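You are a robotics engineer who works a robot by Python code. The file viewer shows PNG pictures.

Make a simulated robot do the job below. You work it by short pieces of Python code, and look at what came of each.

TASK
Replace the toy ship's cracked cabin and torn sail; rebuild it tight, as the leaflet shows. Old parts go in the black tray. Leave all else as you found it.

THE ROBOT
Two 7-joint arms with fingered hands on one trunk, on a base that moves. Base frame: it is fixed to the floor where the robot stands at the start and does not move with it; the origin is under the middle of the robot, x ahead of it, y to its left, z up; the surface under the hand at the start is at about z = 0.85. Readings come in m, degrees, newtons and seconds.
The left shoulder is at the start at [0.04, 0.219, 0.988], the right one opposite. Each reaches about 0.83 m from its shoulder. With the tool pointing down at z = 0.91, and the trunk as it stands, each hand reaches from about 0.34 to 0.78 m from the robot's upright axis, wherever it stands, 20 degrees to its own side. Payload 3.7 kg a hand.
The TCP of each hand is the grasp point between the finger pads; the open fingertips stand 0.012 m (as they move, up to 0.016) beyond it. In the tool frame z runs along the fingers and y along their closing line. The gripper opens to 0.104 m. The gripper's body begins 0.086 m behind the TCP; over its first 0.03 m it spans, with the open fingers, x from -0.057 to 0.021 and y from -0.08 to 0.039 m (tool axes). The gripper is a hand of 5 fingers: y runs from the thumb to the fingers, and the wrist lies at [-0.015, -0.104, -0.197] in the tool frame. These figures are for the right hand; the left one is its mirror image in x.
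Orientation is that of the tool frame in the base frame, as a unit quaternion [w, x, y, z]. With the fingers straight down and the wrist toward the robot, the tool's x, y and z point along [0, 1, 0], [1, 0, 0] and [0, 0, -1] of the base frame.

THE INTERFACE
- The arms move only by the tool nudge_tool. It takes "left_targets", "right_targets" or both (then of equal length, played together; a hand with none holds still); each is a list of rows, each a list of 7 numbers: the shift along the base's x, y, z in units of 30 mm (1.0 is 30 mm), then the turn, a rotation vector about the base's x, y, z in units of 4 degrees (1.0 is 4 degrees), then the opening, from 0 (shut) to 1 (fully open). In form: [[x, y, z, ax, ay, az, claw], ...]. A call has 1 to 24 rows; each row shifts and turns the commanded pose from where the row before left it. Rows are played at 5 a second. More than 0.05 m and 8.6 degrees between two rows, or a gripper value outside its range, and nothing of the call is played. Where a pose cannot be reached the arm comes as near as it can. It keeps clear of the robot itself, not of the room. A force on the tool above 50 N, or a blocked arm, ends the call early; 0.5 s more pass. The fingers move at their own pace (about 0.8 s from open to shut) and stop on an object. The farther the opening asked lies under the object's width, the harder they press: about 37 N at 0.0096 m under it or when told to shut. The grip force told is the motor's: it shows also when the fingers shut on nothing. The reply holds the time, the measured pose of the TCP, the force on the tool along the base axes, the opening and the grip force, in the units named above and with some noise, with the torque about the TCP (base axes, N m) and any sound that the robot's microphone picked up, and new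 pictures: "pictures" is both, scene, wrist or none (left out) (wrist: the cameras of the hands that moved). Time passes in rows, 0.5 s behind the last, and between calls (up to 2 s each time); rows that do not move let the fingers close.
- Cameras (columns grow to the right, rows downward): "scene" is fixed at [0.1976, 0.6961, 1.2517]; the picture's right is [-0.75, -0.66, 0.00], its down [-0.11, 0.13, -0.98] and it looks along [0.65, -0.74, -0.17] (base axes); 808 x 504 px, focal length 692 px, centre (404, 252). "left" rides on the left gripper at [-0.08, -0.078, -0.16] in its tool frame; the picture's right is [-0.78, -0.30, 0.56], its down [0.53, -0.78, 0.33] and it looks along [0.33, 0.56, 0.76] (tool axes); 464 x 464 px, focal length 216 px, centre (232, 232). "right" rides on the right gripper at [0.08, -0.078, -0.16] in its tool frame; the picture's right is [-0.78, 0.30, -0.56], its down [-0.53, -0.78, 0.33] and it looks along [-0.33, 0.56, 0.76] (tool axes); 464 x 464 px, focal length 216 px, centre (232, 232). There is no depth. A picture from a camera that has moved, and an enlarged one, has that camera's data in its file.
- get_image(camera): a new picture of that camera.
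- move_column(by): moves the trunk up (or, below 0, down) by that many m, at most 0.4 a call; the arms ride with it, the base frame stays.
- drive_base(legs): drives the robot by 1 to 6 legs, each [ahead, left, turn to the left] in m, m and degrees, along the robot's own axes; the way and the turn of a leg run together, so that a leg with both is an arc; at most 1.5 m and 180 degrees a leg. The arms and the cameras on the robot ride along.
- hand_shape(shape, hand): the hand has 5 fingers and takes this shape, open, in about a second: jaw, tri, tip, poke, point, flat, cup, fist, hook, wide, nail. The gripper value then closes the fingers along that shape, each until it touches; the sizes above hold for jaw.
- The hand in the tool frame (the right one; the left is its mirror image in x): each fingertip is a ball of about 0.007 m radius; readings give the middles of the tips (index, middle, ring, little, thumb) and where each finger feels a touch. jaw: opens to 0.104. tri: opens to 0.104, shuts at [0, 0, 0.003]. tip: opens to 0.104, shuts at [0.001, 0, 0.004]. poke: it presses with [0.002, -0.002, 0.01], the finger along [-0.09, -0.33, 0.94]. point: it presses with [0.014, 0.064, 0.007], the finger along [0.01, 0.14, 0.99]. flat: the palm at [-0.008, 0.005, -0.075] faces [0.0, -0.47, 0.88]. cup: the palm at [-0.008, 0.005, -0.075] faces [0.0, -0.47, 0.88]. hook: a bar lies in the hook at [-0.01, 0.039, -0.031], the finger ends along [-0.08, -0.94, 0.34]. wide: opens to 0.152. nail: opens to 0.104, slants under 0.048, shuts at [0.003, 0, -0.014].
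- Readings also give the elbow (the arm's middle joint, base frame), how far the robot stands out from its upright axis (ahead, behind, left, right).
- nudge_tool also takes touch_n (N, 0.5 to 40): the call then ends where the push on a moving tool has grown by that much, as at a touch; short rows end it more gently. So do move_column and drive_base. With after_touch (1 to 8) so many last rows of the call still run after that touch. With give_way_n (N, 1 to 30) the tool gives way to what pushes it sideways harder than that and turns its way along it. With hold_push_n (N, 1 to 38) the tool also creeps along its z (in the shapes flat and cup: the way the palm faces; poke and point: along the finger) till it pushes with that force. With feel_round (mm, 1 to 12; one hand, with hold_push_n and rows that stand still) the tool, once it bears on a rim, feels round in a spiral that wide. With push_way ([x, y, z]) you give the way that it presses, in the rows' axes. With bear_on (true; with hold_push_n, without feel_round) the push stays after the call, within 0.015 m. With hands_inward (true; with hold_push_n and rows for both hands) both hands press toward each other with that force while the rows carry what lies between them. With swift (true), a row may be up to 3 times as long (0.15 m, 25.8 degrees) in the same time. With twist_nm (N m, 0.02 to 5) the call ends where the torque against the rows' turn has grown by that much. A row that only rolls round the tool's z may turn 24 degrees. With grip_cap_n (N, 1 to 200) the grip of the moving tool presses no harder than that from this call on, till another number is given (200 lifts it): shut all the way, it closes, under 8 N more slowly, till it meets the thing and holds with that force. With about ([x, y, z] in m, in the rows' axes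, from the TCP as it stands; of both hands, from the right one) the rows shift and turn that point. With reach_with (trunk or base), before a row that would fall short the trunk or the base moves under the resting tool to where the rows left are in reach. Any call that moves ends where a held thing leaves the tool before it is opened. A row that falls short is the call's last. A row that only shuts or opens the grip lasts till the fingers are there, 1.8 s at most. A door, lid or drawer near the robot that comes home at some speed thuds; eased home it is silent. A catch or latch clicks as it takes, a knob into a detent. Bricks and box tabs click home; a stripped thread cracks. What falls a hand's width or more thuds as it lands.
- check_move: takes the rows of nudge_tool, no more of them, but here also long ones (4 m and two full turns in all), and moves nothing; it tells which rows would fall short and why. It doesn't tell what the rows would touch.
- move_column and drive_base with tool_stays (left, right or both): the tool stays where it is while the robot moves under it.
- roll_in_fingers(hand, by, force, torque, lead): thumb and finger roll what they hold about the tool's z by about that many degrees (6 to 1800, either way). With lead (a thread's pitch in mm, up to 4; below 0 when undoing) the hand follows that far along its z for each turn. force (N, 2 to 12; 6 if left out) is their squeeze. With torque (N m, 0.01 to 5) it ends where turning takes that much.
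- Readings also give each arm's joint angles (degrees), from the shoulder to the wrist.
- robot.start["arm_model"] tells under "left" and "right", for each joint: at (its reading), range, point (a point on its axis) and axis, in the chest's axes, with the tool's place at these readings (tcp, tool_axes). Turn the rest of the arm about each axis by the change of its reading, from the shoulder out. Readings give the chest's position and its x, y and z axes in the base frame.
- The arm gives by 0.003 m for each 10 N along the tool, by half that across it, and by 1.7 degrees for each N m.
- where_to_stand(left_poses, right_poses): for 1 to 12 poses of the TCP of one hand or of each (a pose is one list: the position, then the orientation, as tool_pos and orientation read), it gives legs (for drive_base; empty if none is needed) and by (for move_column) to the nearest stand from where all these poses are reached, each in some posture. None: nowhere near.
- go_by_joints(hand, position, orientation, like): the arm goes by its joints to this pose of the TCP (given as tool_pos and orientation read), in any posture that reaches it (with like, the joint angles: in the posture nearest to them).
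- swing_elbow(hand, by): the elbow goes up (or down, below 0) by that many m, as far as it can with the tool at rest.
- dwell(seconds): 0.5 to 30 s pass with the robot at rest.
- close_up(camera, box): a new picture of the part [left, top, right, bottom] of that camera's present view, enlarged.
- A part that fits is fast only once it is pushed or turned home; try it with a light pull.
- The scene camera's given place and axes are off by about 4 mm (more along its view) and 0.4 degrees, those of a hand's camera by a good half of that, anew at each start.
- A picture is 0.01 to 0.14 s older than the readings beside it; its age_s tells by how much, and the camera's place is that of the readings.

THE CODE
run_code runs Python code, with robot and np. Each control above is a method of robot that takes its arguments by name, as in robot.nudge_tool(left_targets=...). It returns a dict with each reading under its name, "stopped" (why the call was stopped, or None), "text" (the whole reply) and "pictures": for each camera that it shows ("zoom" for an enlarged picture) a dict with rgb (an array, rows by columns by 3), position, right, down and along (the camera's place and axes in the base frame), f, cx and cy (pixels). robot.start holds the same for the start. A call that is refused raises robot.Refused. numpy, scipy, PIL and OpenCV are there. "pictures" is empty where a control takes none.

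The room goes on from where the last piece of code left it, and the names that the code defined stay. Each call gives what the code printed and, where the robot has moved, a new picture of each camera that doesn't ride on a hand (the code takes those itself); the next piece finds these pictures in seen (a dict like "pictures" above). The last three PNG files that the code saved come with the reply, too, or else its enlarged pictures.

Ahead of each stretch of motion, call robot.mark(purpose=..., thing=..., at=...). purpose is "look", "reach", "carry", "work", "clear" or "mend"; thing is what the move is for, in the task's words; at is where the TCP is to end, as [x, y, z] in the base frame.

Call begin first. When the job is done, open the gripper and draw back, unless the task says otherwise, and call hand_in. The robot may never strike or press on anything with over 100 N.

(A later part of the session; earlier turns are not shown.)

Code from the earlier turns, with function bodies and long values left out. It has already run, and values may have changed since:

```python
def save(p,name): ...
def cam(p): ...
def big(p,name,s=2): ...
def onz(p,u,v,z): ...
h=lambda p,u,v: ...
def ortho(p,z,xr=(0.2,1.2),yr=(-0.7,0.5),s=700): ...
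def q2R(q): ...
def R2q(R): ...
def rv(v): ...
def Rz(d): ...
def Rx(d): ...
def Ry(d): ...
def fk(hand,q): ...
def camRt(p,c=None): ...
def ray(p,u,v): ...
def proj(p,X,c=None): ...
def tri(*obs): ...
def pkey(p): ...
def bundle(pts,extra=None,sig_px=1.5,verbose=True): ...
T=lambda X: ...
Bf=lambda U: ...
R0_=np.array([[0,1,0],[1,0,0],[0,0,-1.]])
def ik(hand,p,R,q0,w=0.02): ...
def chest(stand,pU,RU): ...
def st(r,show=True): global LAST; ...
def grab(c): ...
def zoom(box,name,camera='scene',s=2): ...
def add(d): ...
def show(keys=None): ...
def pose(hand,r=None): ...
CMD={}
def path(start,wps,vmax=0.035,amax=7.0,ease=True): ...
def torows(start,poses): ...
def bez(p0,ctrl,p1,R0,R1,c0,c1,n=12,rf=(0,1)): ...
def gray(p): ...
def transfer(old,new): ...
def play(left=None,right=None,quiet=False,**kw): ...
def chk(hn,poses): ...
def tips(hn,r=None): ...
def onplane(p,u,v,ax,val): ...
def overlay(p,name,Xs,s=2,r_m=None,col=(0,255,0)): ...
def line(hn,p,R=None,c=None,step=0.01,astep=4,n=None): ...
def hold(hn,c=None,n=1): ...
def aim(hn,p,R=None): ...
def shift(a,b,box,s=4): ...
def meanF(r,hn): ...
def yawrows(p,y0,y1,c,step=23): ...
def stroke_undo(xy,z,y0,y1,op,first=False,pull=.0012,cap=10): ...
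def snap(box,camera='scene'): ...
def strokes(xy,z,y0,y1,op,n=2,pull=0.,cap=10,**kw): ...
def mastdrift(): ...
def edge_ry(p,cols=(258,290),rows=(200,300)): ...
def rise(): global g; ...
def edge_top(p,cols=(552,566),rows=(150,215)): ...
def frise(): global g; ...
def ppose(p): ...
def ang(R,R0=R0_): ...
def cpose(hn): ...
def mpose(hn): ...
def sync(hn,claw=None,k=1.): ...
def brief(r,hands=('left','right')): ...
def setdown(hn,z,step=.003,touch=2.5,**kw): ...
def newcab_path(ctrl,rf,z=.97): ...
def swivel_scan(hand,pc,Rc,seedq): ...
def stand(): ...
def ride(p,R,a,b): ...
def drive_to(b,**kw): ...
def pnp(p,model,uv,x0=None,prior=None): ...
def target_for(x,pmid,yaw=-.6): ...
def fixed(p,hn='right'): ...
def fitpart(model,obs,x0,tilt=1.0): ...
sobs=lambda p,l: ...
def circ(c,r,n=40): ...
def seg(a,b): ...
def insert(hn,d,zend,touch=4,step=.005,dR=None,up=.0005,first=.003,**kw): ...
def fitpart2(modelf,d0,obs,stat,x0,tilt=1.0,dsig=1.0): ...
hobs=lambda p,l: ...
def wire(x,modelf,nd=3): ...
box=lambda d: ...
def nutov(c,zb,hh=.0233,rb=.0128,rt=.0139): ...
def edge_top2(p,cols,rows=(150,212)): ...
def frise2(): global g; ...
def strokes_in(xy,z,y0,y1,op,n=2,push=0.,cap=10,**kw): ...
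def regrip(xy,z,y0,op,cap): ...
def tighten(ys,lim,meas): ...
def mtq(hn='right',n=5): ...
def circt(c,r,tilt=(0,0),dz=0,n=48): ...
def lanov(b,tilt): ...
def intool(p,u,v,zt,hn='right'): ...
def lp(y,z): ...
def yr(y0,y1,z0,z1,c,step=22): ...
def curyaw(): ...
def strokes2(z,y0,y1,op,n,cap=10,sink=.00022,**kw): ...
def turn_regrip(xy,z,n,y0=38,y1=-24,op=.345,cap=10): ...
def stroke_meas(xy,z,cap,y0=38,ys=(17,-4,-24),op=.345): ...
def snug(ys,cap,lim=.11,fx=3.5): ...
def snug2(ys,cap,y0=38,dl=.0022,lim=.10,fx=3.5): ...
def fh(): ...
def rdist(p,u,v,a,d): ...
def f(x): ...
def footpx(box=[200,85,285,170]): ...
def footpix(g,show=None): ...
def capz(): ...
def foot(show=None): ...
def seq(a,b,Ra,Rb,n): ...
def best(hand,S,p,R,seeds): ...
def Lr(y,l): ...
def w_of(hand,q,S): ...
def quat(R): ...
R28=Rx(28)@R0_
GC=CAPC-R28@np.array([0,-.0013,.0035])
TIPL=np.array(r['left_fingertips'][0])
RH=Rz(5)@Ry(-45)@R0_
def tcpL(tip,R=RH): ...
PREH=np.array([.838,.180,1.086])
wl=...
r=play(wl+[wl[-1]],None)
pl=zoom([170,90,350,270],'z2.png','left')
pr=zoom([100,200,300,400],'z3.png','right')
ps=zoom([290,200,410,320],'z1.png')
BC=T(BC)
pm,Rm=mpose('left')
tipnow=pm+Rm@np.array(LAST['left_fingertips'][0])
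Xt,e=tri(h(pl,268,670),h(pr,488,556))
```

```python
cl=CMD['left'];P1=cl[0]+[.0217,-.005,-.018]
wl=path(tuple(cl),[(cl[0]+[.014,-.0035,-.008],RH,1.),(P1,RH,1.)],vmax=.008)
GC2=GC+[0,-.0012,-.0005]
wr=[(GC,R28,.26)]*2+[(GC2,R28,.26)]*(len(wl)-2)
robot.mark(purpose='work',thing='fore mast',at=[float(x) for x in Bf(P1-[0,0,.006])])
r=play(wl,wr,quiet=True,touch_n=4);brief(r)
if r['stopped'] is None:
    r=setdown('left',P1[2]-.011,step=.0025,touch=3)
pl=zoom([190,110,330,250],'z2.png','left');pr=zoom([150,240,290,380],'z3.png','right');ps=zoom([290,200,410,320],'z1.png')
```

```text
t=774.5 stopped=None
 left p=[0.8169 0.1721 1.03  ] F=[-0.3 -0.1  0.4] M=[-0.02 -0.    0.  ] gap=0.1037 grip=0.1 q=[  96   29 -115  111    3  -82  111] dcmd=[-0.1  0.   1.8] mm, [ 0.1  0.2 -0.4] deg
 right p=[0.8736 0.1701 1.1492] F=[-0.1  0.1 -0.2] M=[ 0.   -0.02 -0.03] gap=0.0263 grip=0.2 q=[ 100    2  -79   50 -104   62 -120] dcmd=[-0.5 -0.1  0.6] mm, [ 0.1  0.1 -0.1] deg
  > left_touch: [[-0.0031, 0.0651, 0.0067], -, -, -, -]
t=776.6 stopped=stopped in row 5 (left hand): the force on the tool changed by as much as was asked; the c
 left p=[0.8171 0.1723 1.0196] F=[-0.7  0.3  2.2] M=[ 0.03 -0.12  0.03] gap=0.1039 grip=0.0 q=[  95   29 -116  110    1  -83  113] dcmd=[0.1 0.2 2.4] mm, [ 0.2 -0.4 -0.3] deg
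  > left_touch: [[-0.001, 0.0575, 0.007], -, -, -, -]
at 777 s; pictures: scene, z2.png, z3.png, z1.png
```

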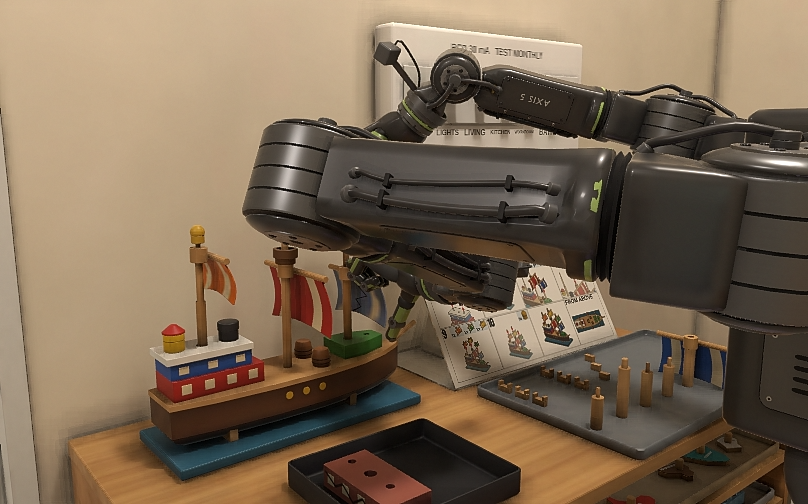

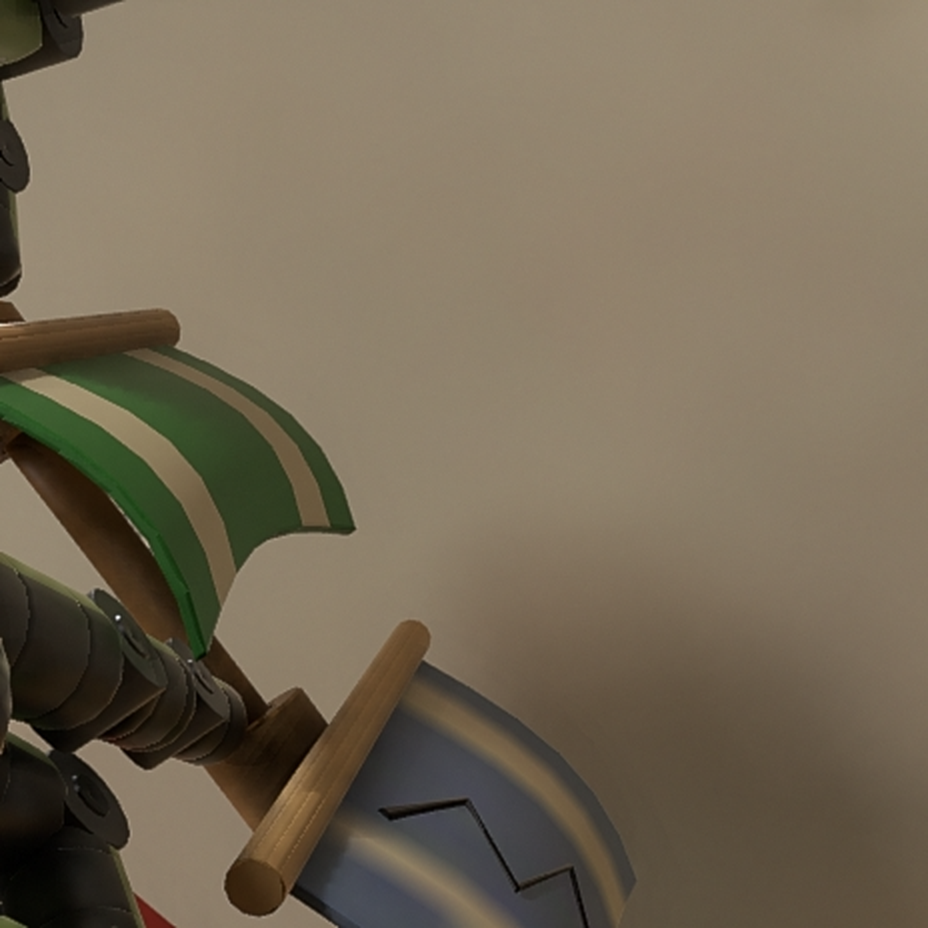

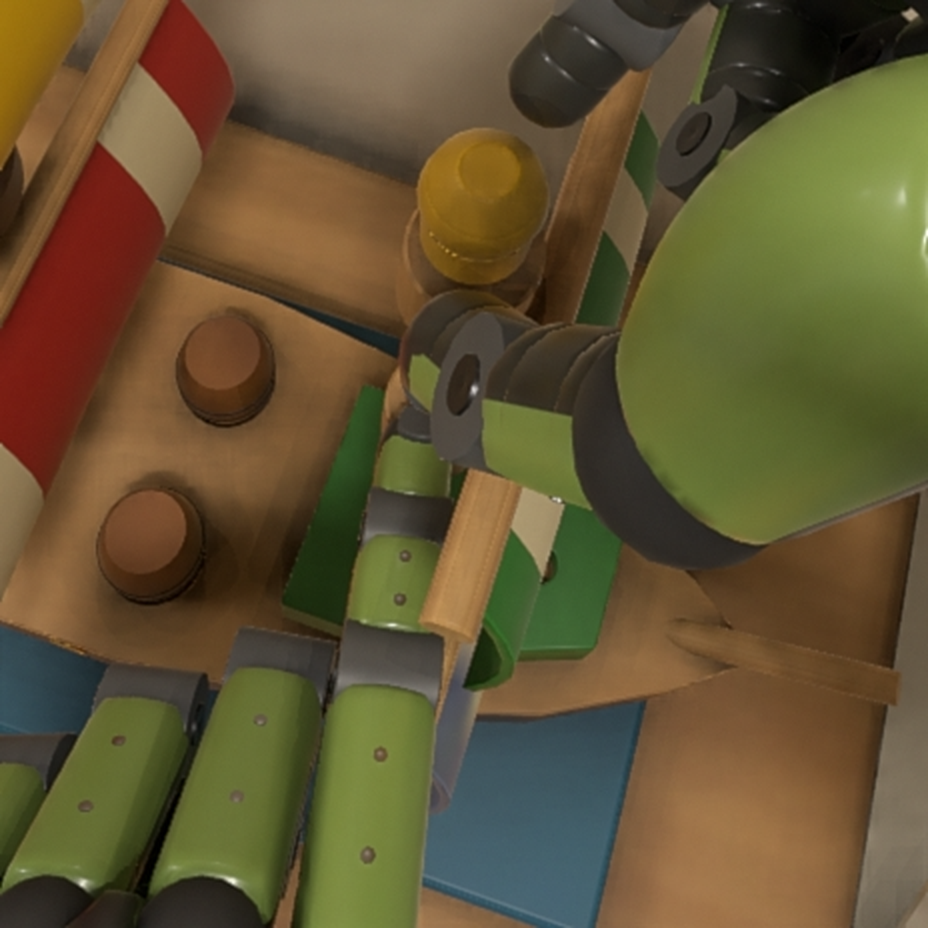

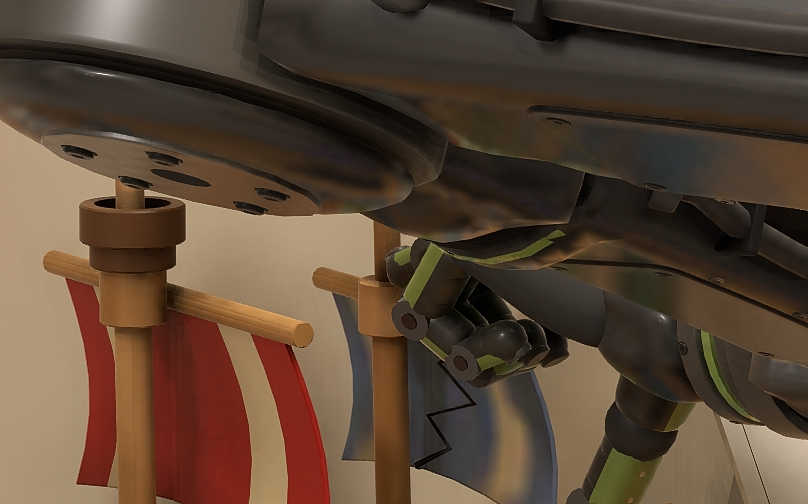

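```python
pl=zoom([130,100,250,220],'z2.png','left')
ct=T(onz(*h(pr,488,168),1.1585));print(ct.round(4),mpose('right')[0],CMD['right'][0],CMD['left'][0])
print(LAST['left_fingertips'][0],LAST['right_fingertips'][0],LAST['right_fingertips'][4])
```

```text
[0.8733 0.1753 1.1585] [0.8736 0.1699 1.1495] [0.8741 0.1702 1.1486] [0.817  0.1721 1.0196]
[0.0009, 0.0588, 0.0018] [-0.001, 0.0201, 0.0038] [0.0001, -0.0222, 0.0029]
at 777 s; pictures: z2.png
```

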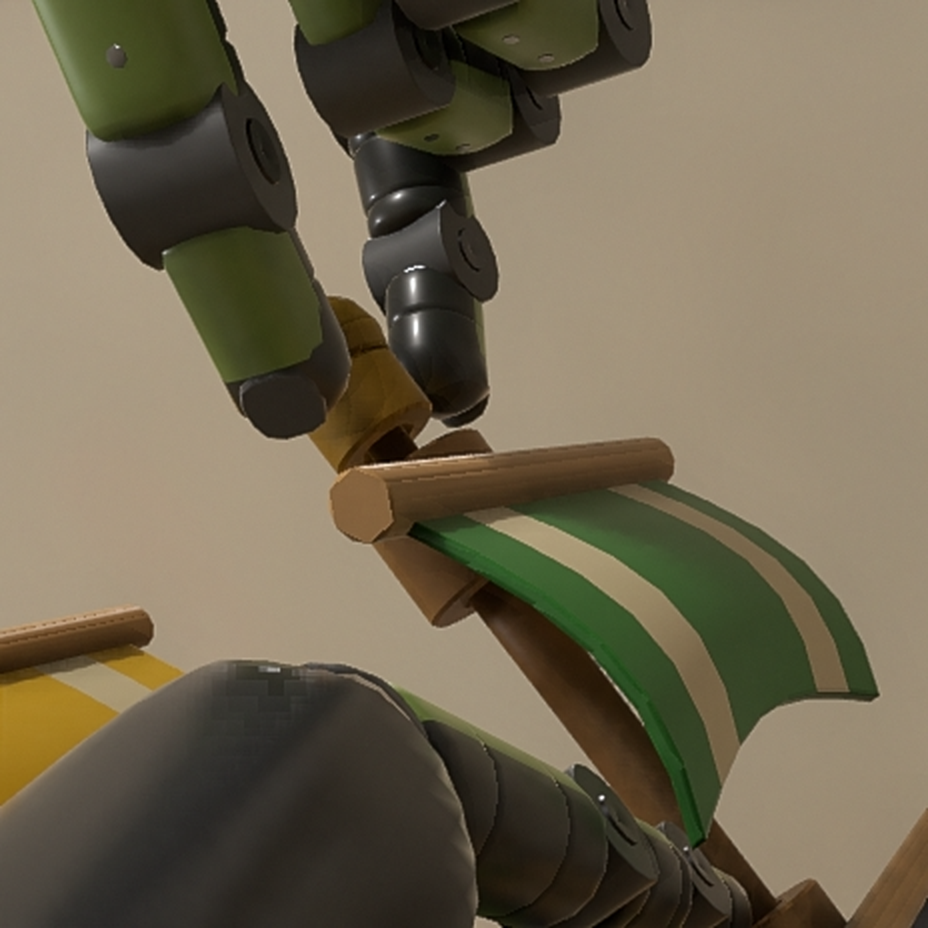

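```python
GC3=CMD['right'][0]+[.0013,.0035,-.0005]
robot.mark(purpose='work',thing='fore mast cap',at=[float(x) for x in Bf(GC3+[0,0,.03])])
r=play(None,[(GC3,R28,.26),(GC3,R28,.26),(GC3,R28,0.)],grip_cap_n=14);print(r['right_fingertips'][0],r['right_fingertips'][4])
CREF=zoom([170,195,310,335],'z3.png','right')
r=play(None,line('right',GC3+[0,0,.009],step=.003),touch_n=9);brief(r,('left',))
pl=zoom([130,100,250,220],'z2.png','left');ps=zoom([290,200,410,320],'z1.png')
```

```text
t=778.6 stopped=None
 right p=[0.875  0.1731 1.1482] F=[-2.  -0.9  0.3] M=[-0.03  0.05 -0.05] gap=0.0091 grip=13.7 q=[ 100    1  -79   48 -104   62 -120] dcmd=[-0.4 -0.6  0.1] mm, [-0.   0.2 -0.2] deg
  > left_mean force: [-0.58, -0.18, 1.84]
  > left_touch: [[-0.0005, 0.0559, 0.0069], -, -, -, -]
  > right_mean force: [-0.49, 0.12, 0.25]
  > right_touch: [[0.0037, 0.0061, 0.0034], -, -, -, [-0.0007, -0.0104, 0.0039]]
[0.0039, 0.0103, 0.0037] [-0.0002, -0.0151, 0.0032]
t=780.0 stopped=None
 right p=[0.8753 0.1748 1.1588] F=[-0.7 -0.3  0.7] M=[0.02 0.01 0.02] gap=0.0071 grip=13.9 q=[ 100    0  -78   47 -103   62 -121] dcmd=[-0.1  1.1  1.7] mm, [ 0.   0.1 -0.2] deg
  > left_touch: [[-0.0009, 0.0559, 0.0073], -, -, -, -]
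  > right_touch: [[0.0012, 0.0065, 0.0027], -, -, -, [0.0012, -0.0101, 0.002]]
  > heard: pop
t=780.0 stopped=None
 left p=[0.8168 0.1727 1.0207] F=[-0.7 -0.9  2.4] M=[ 0.02 -0.12  0.01] gap=0.0969 grip=0.2 q=[  96   29 -116  110    2  -83  113] dcmd=[-0.3  0.7  1.1] mm, [ 0.2 -0.4 -0.3] deg
  > left_touch: [[-0.0009, 0.0559, 0.0073], -, -, -, -]
  > right_touch: [[0.0012, 0.0065, 0.0027], -, -, -, [0.0012, -0.0101, 0.002]]
  > heard: pop
at 781 s; pictures: scene, z3.png, z2.png, z1.png
```

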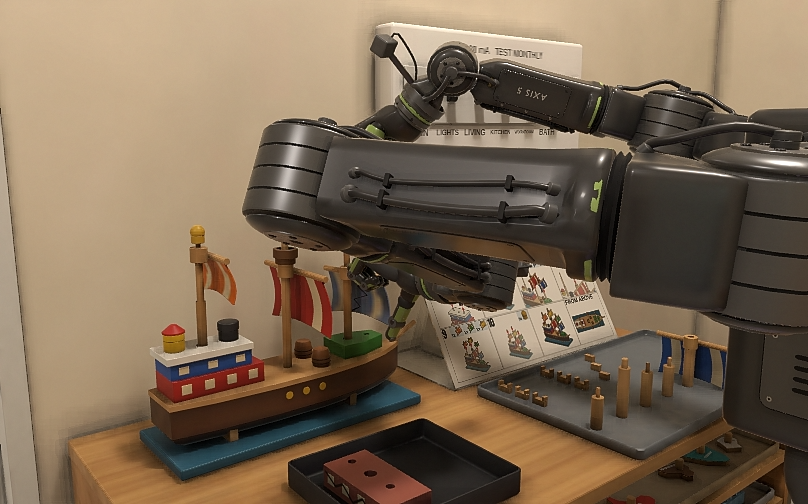

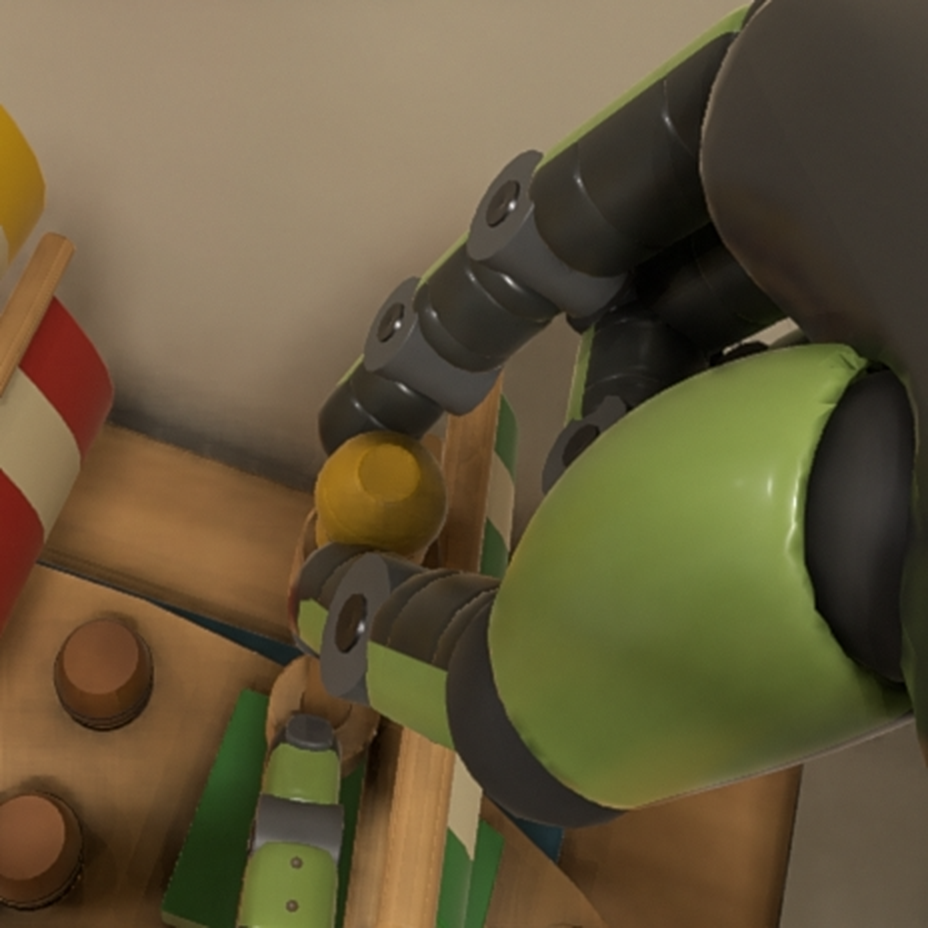

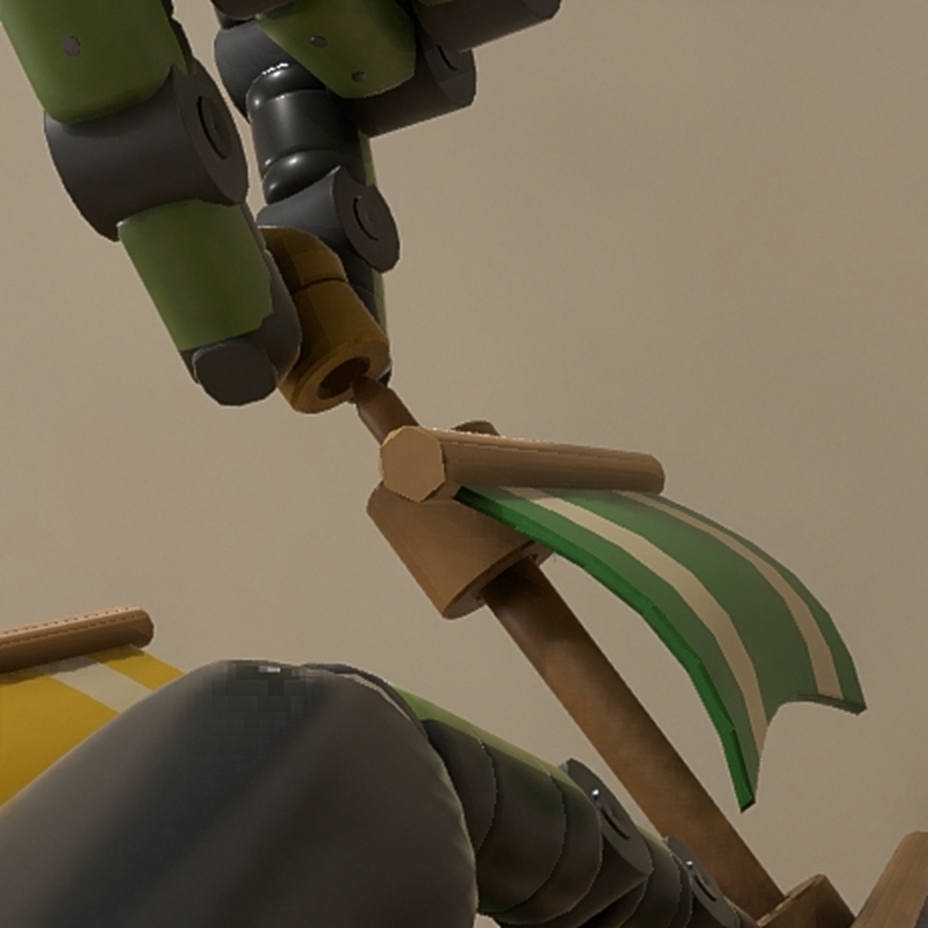

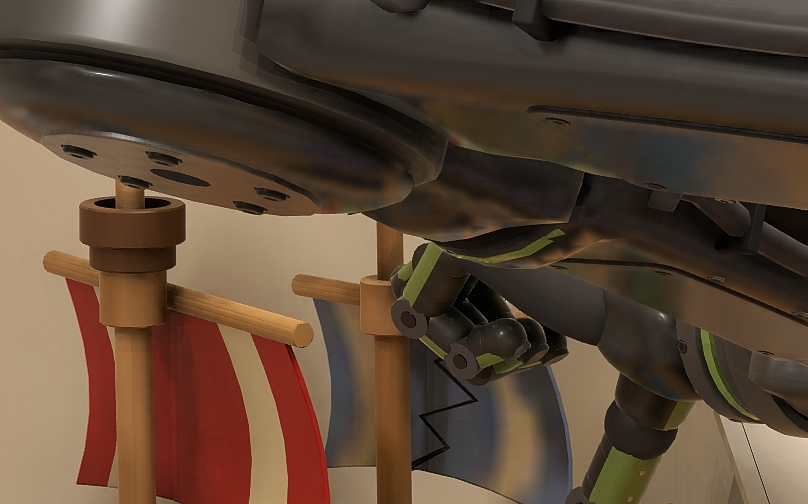

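```python
SPH=np.array([[0,0,-.01,.03],[-.015,.01,-.085,.06],[-.015,-.05,-.14,.045],[-.015,-.104,-.197,.06],[.08,-.078,-.16,.028],[.04,-.09,-.185,.02]])
def sph(hn,p,R):
    S_=SPH.copy()
    if hn=='left': S_[:,0]*=-1
    return np.c_[p+S_[:,:3]@R.T,S_[:,3]]
def apart(wl,wr):
    n=max(len(wl),len(wr));wl=wl+[wl[-1]]*(n-len(wl));wr=wr+[wr[-1]]*(n-len(wr));d=[]
    for a,b in zip(wl,wr):
        A,B=sph('left',*a[:2]),sph('right',*b[:2]);d.append((np.linalg.norm(A[:,None,:3]-B[None,:,:3],axis=2)-A[:,None,3]-B[None,:,3]).min())
    print('apart',np.round(np.array(d)*1000).astype(int));return wl,wr
cl=CMD['left'];cr=CMD['right']
CP=np.array([.735,.105])
WAITL=np.array([.72,.31,1.17])
wl=path(tuple(cl),[(cl[0]+[-.004,0,.008],RH,1.),(tcpL([.838,.181,1.086]),RH,1.),(tcpL([.79,.195,1.105]),RH,1.),([.70,.28,1.12],Rz(3)@Ry(-22)@R0_,.6),(WAITL,Rz(4)@R0_,.38)],vmax=.024,amax=6)
wr=path(tuple(cr),[(cr[0]+[0,0,.012],R28,0.),(cr[0]+[-.003,-.012,.028],R28,0.),([.84,.10,1.19],R28,0.),([.78,.085,1.13],R28,0.),([.74,.10,.98],R28,0.),([CP[0],CP[1],.877],R28,0.)],vmax=.028)
wl,wr=apart(wl,wr);chk('left',wl);chk('right',wr)
```

```text
apart [ 55  66  76  92  98  97 103 118 110 103  93 100 122 150 168 173 181 189 194]
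left 19 rows: every row is in reach
right 19 rows: every row is in reach
at 783 s; pictures: scene
```

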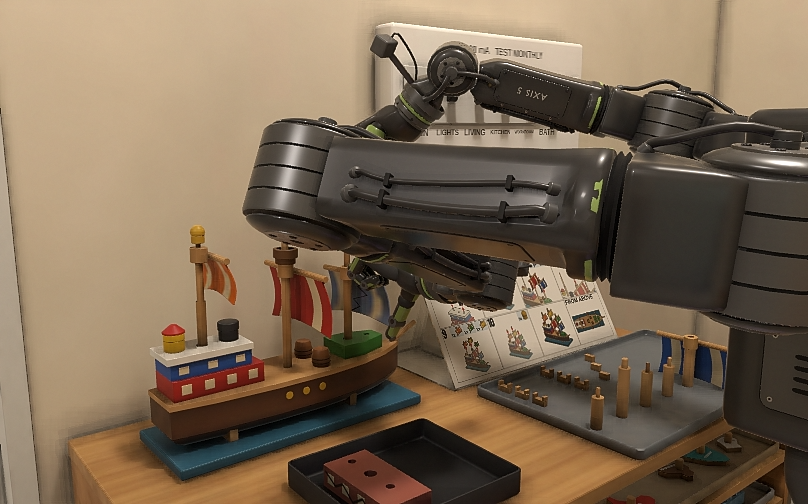

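```python
robot.mark(purpose='carry',thing='fore mast cap',at=[float(x) for x in Bf([CP[0],CP[1],.866])])
r=play(wl,wr)
pr=zoom([170,195,310,335],'z3.png','right');pl=zoom([230,20,380,170],'z2.png','left');ps=zoom([340,330,500,460],'z1.png')
```

```text
t=787.8 stopped=None
 left p=[0.7194 0.3082 1.1703] F=[0.3 0.1 0.5] M=[-0.01 -0.    0.01] gap=0.0377 grip=0.1 q=[ 126   52 -102  105   85  -79   56] dcmd=[-0.6 -1.8  0.3] mm, [-0.2 -0.  -0.5] deg
 right p=[0.736  0.1035 0.8767] F=[ 0.3 -0.  -0.8] M=[-0.03 -0.02 -0.01] gap=0.0085 grip=6.1 q=[  71   28  -92   99 -145   52  -82] dcmd=[ 1.  -1.5 -0.3] mm, [-0.   0.1 -0.2] deg
  > right_touch: [[0.0001, 0.006, 0.0018], -, -, -, [-0.0003, -0.0091, 0.001]]
at 788 s; pictures: scene, z3.png, z2.png, z1.png
```

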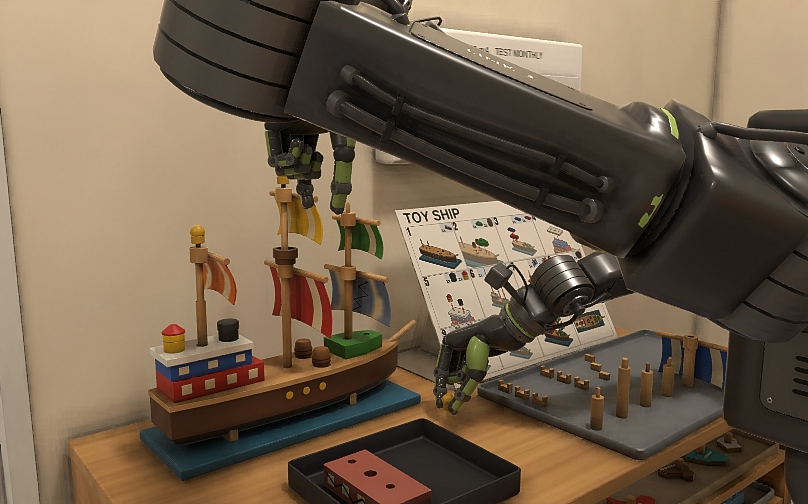

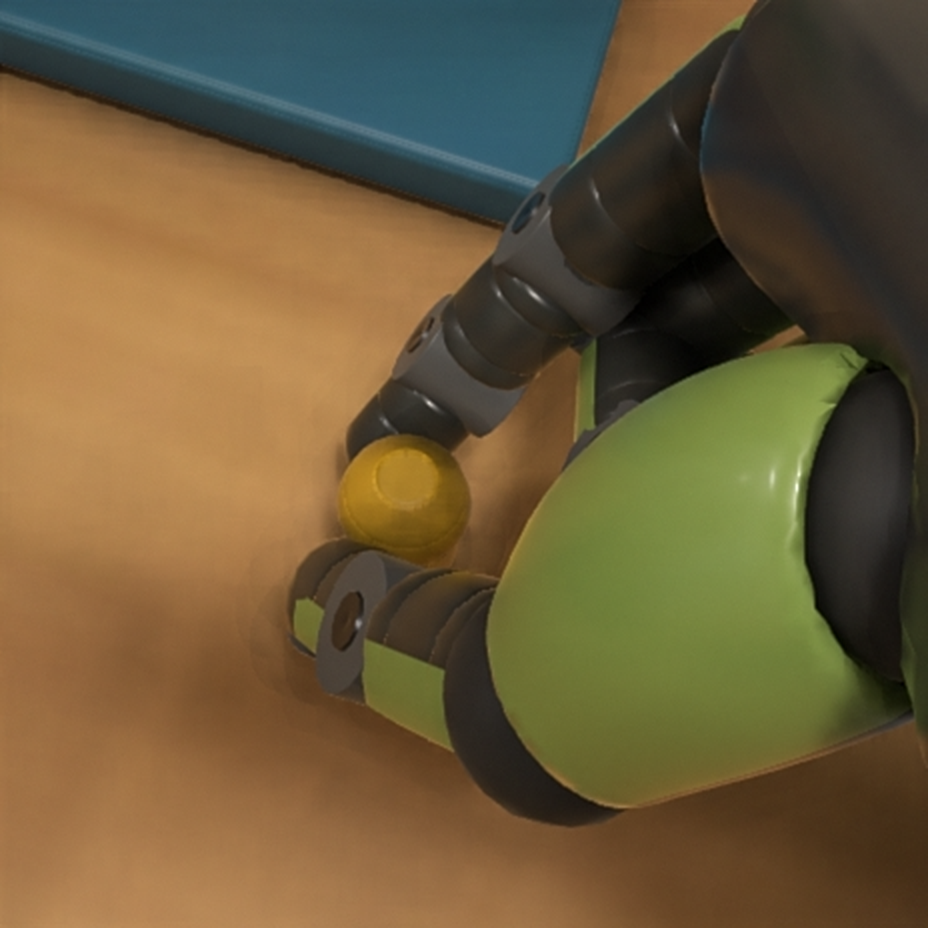

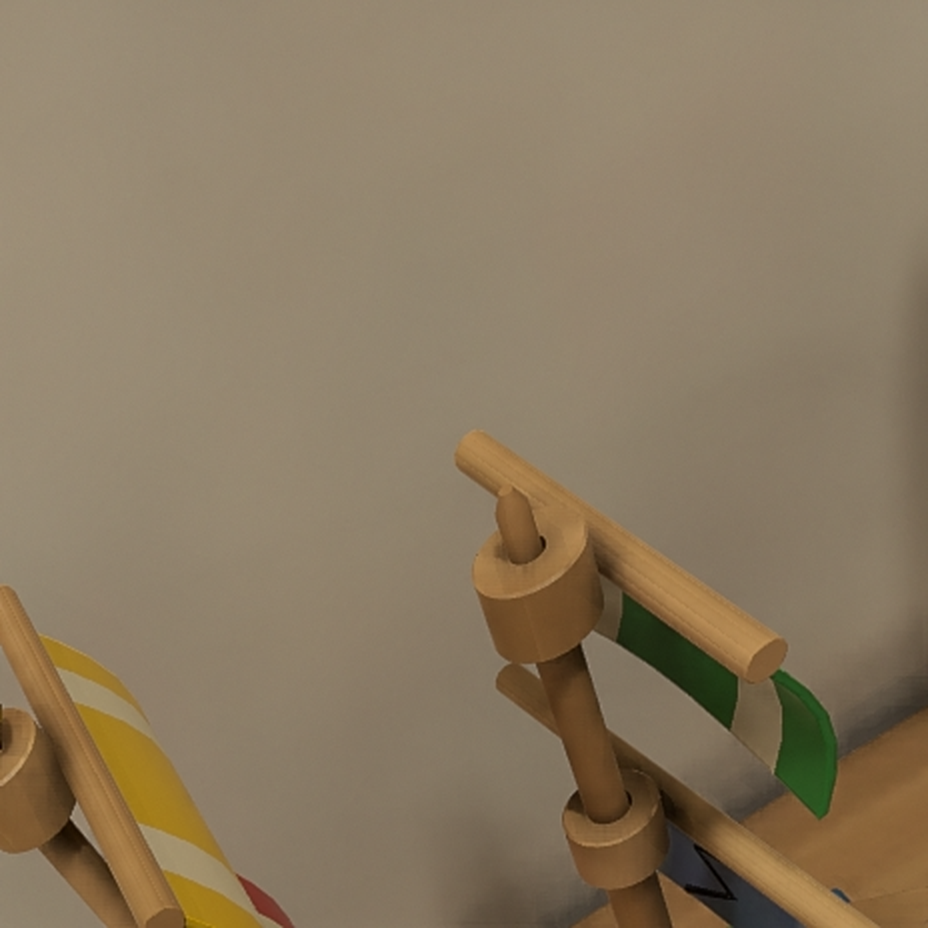

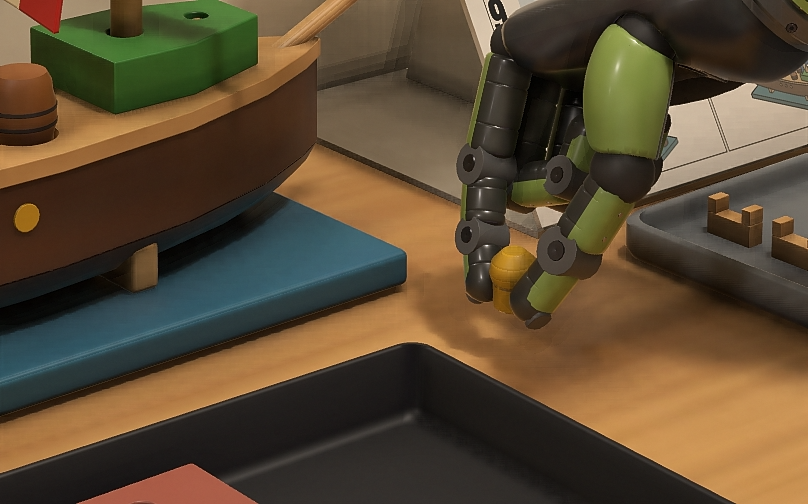

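```python
r=setdown('right',.860,step=.003,touch=2)
print(r['right_touch'])
p=CMD['right'][0]
ps=zoom([410,370,490,420],'z1.png')
```

```text
t=789.4 stopped=None
 right p=[0.736  0.1057 0.8622] F=[-0.7  0.2  0.2] M=[ 0.    0.   -0.03] gap=0.0084 grip=6.1 q=[  69   27  -92   97 -147   50  -81] dcmd=[1.  0.7 2.2] mm, [ 0.1  0.1 -0.1] deg
  > right_touch: [[0.0001, 0.0043, 0.0018], -, -, -, [-0.0019, -0.0096, 0.0007]]
[[0.0001, 0.0043, 0.0018], None, None, None, [-0.0019, -0.0096, 0.0007]]
at 789 s; pictures: scene, z1.png
```

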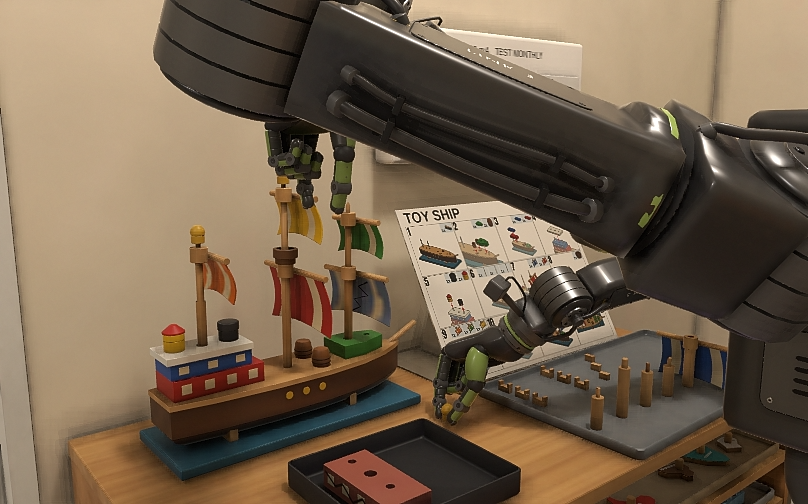

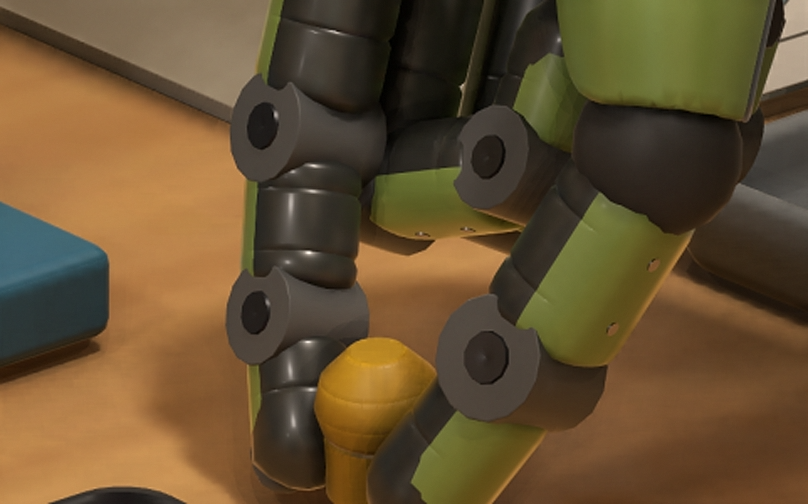

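```python
pr=zoom([190,235,270,315],'z3.png','right');ps2=zoom([420,392,480,430],'z1.png')
```

```text
at 789 s; pictures: z3.png, z1.png
```

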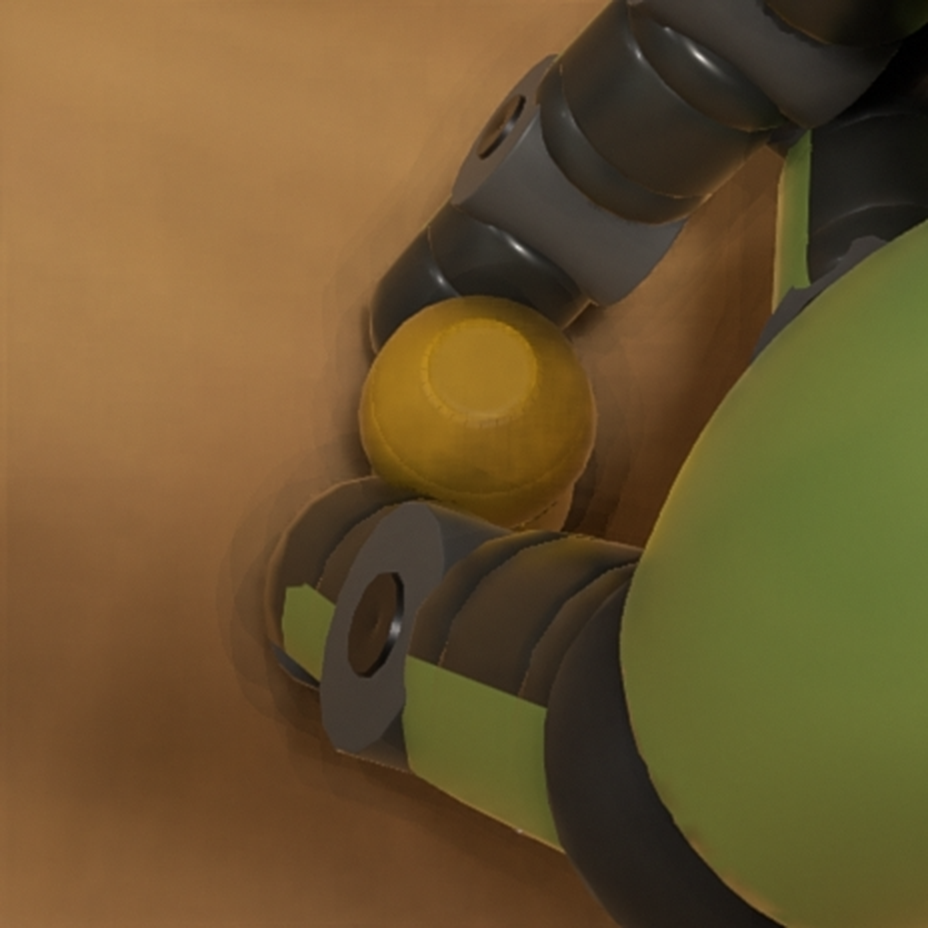

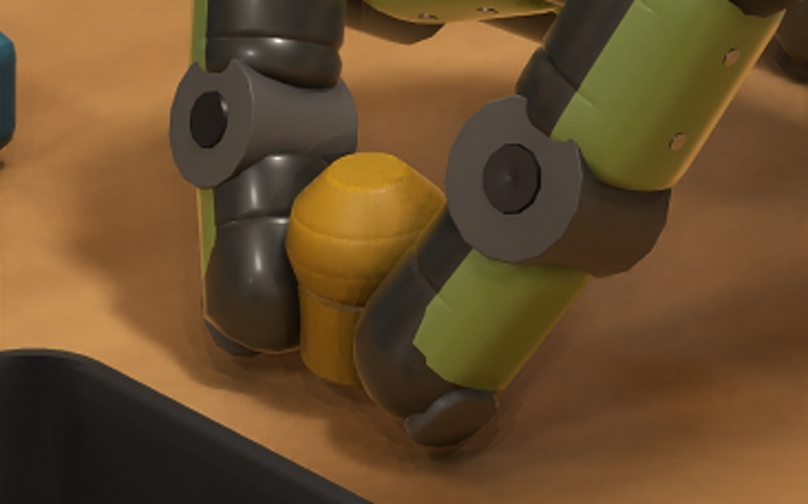

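```python
X,e=tri(h(pr,482,370),(ps2,366,171));print(T(X).round(4),e,LAST['right_fingertips'][0],LAST['right_fingertips'][4],CMD['right'][0])
```

```text
[0.7359 0.1042 0.8748] [0.9, 0.9] [0.0013, 0.0073, 0.0047] [0.0004, -0.014, 0.0029] [0.735 0.105 0.86 ]
at 789 s; pictures: none, as the robot has not moved
```

```python
cr=CMD['right'];R45=Rx(45)@R0_
WAITR=np.array([.76,.045,1.0])
w=[(cr[0]+[0,0,.001],R28,.17),(cr[0]+[0,0,.002],R28,.28)]
w+=path(w[-1],[(cr[0]+[0,-.004,.025],R28,.30),(cr[0]+[.003,-.02,.06],Rx(32)@R0_,.32),(WAITR,R45,.34)],vmax=.028)
if chk('right',w):
    robot.mark(purpose='clear',thing='fore mast cap',at=[float(x) for x in Bf(WAITR)])
    r=play(None,w)
ps=zoom([320,195,400,285],'z1.png');pl=zoom([280,70,380,170],'z2.png','left');pr=grab('right');big(pr,'z3.png',2)
```

```text
right 9 rows: every row is in reach
t=791.7 stopped=None
 right p=[0.7613 0.0441 1.0015] F=[-0.3 -0.4 -0.3] M=[ 0.01 -0.03  0.01] gap=0.0349 grip=0.0 q=[  79   44  -85  104 -122   37  -92] dcmd=[ 1.3 -0.9  1.5] mm, [ 0.2  0.2 -0.3] deg
at 792 s; pictures: scene, z1.png, z2.png, z3.png
```

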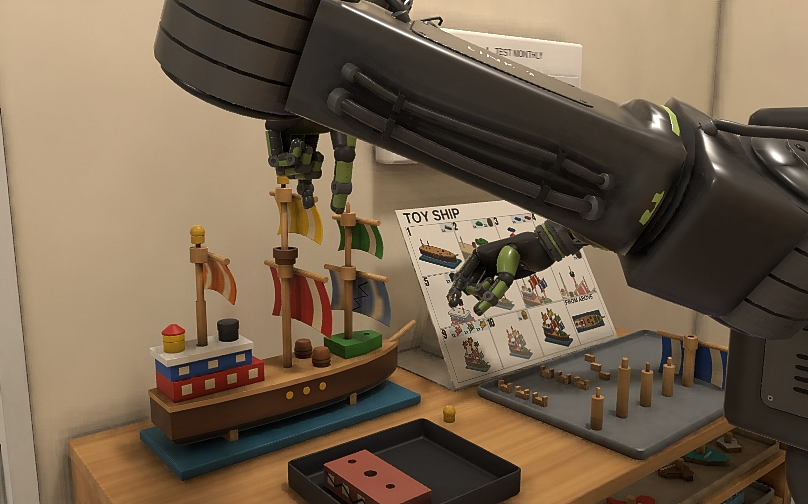

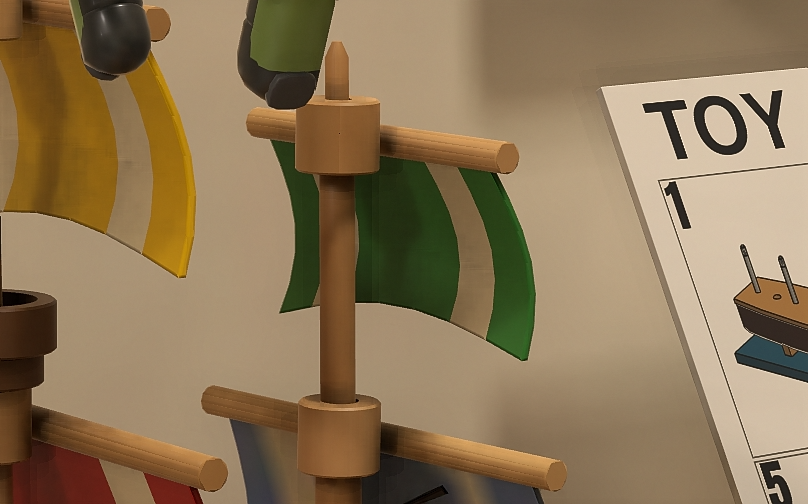

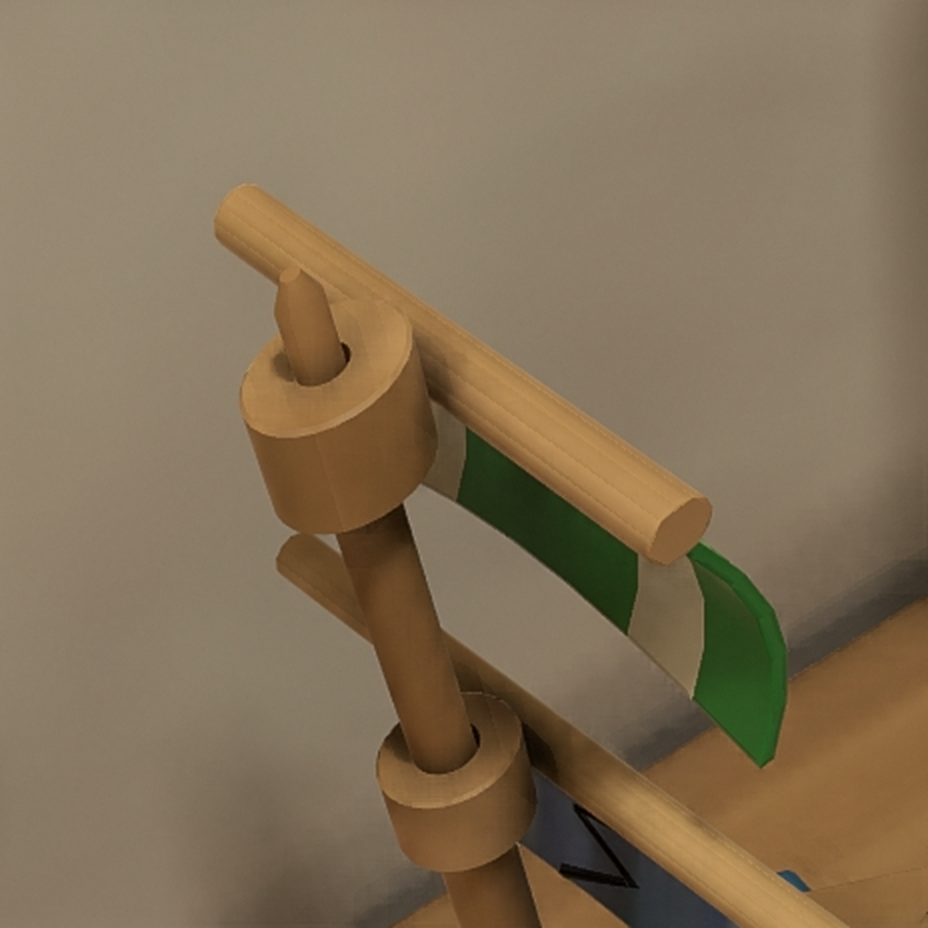

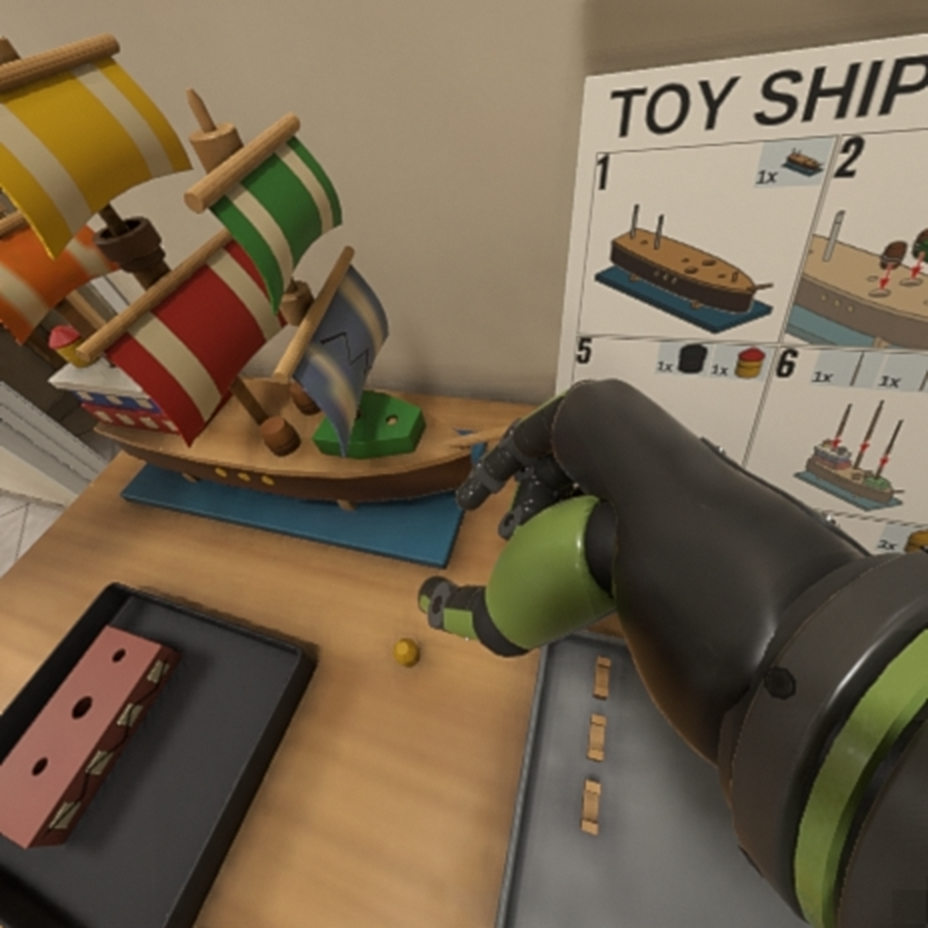

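```python
prA=zoom([70,30,190,150],'z3.png','right')
prB=snap([110,110,200,200],'right');big(prB,'z2.png',2)
```

```text
at 792 s; pictures: z3.png, z2.png
```

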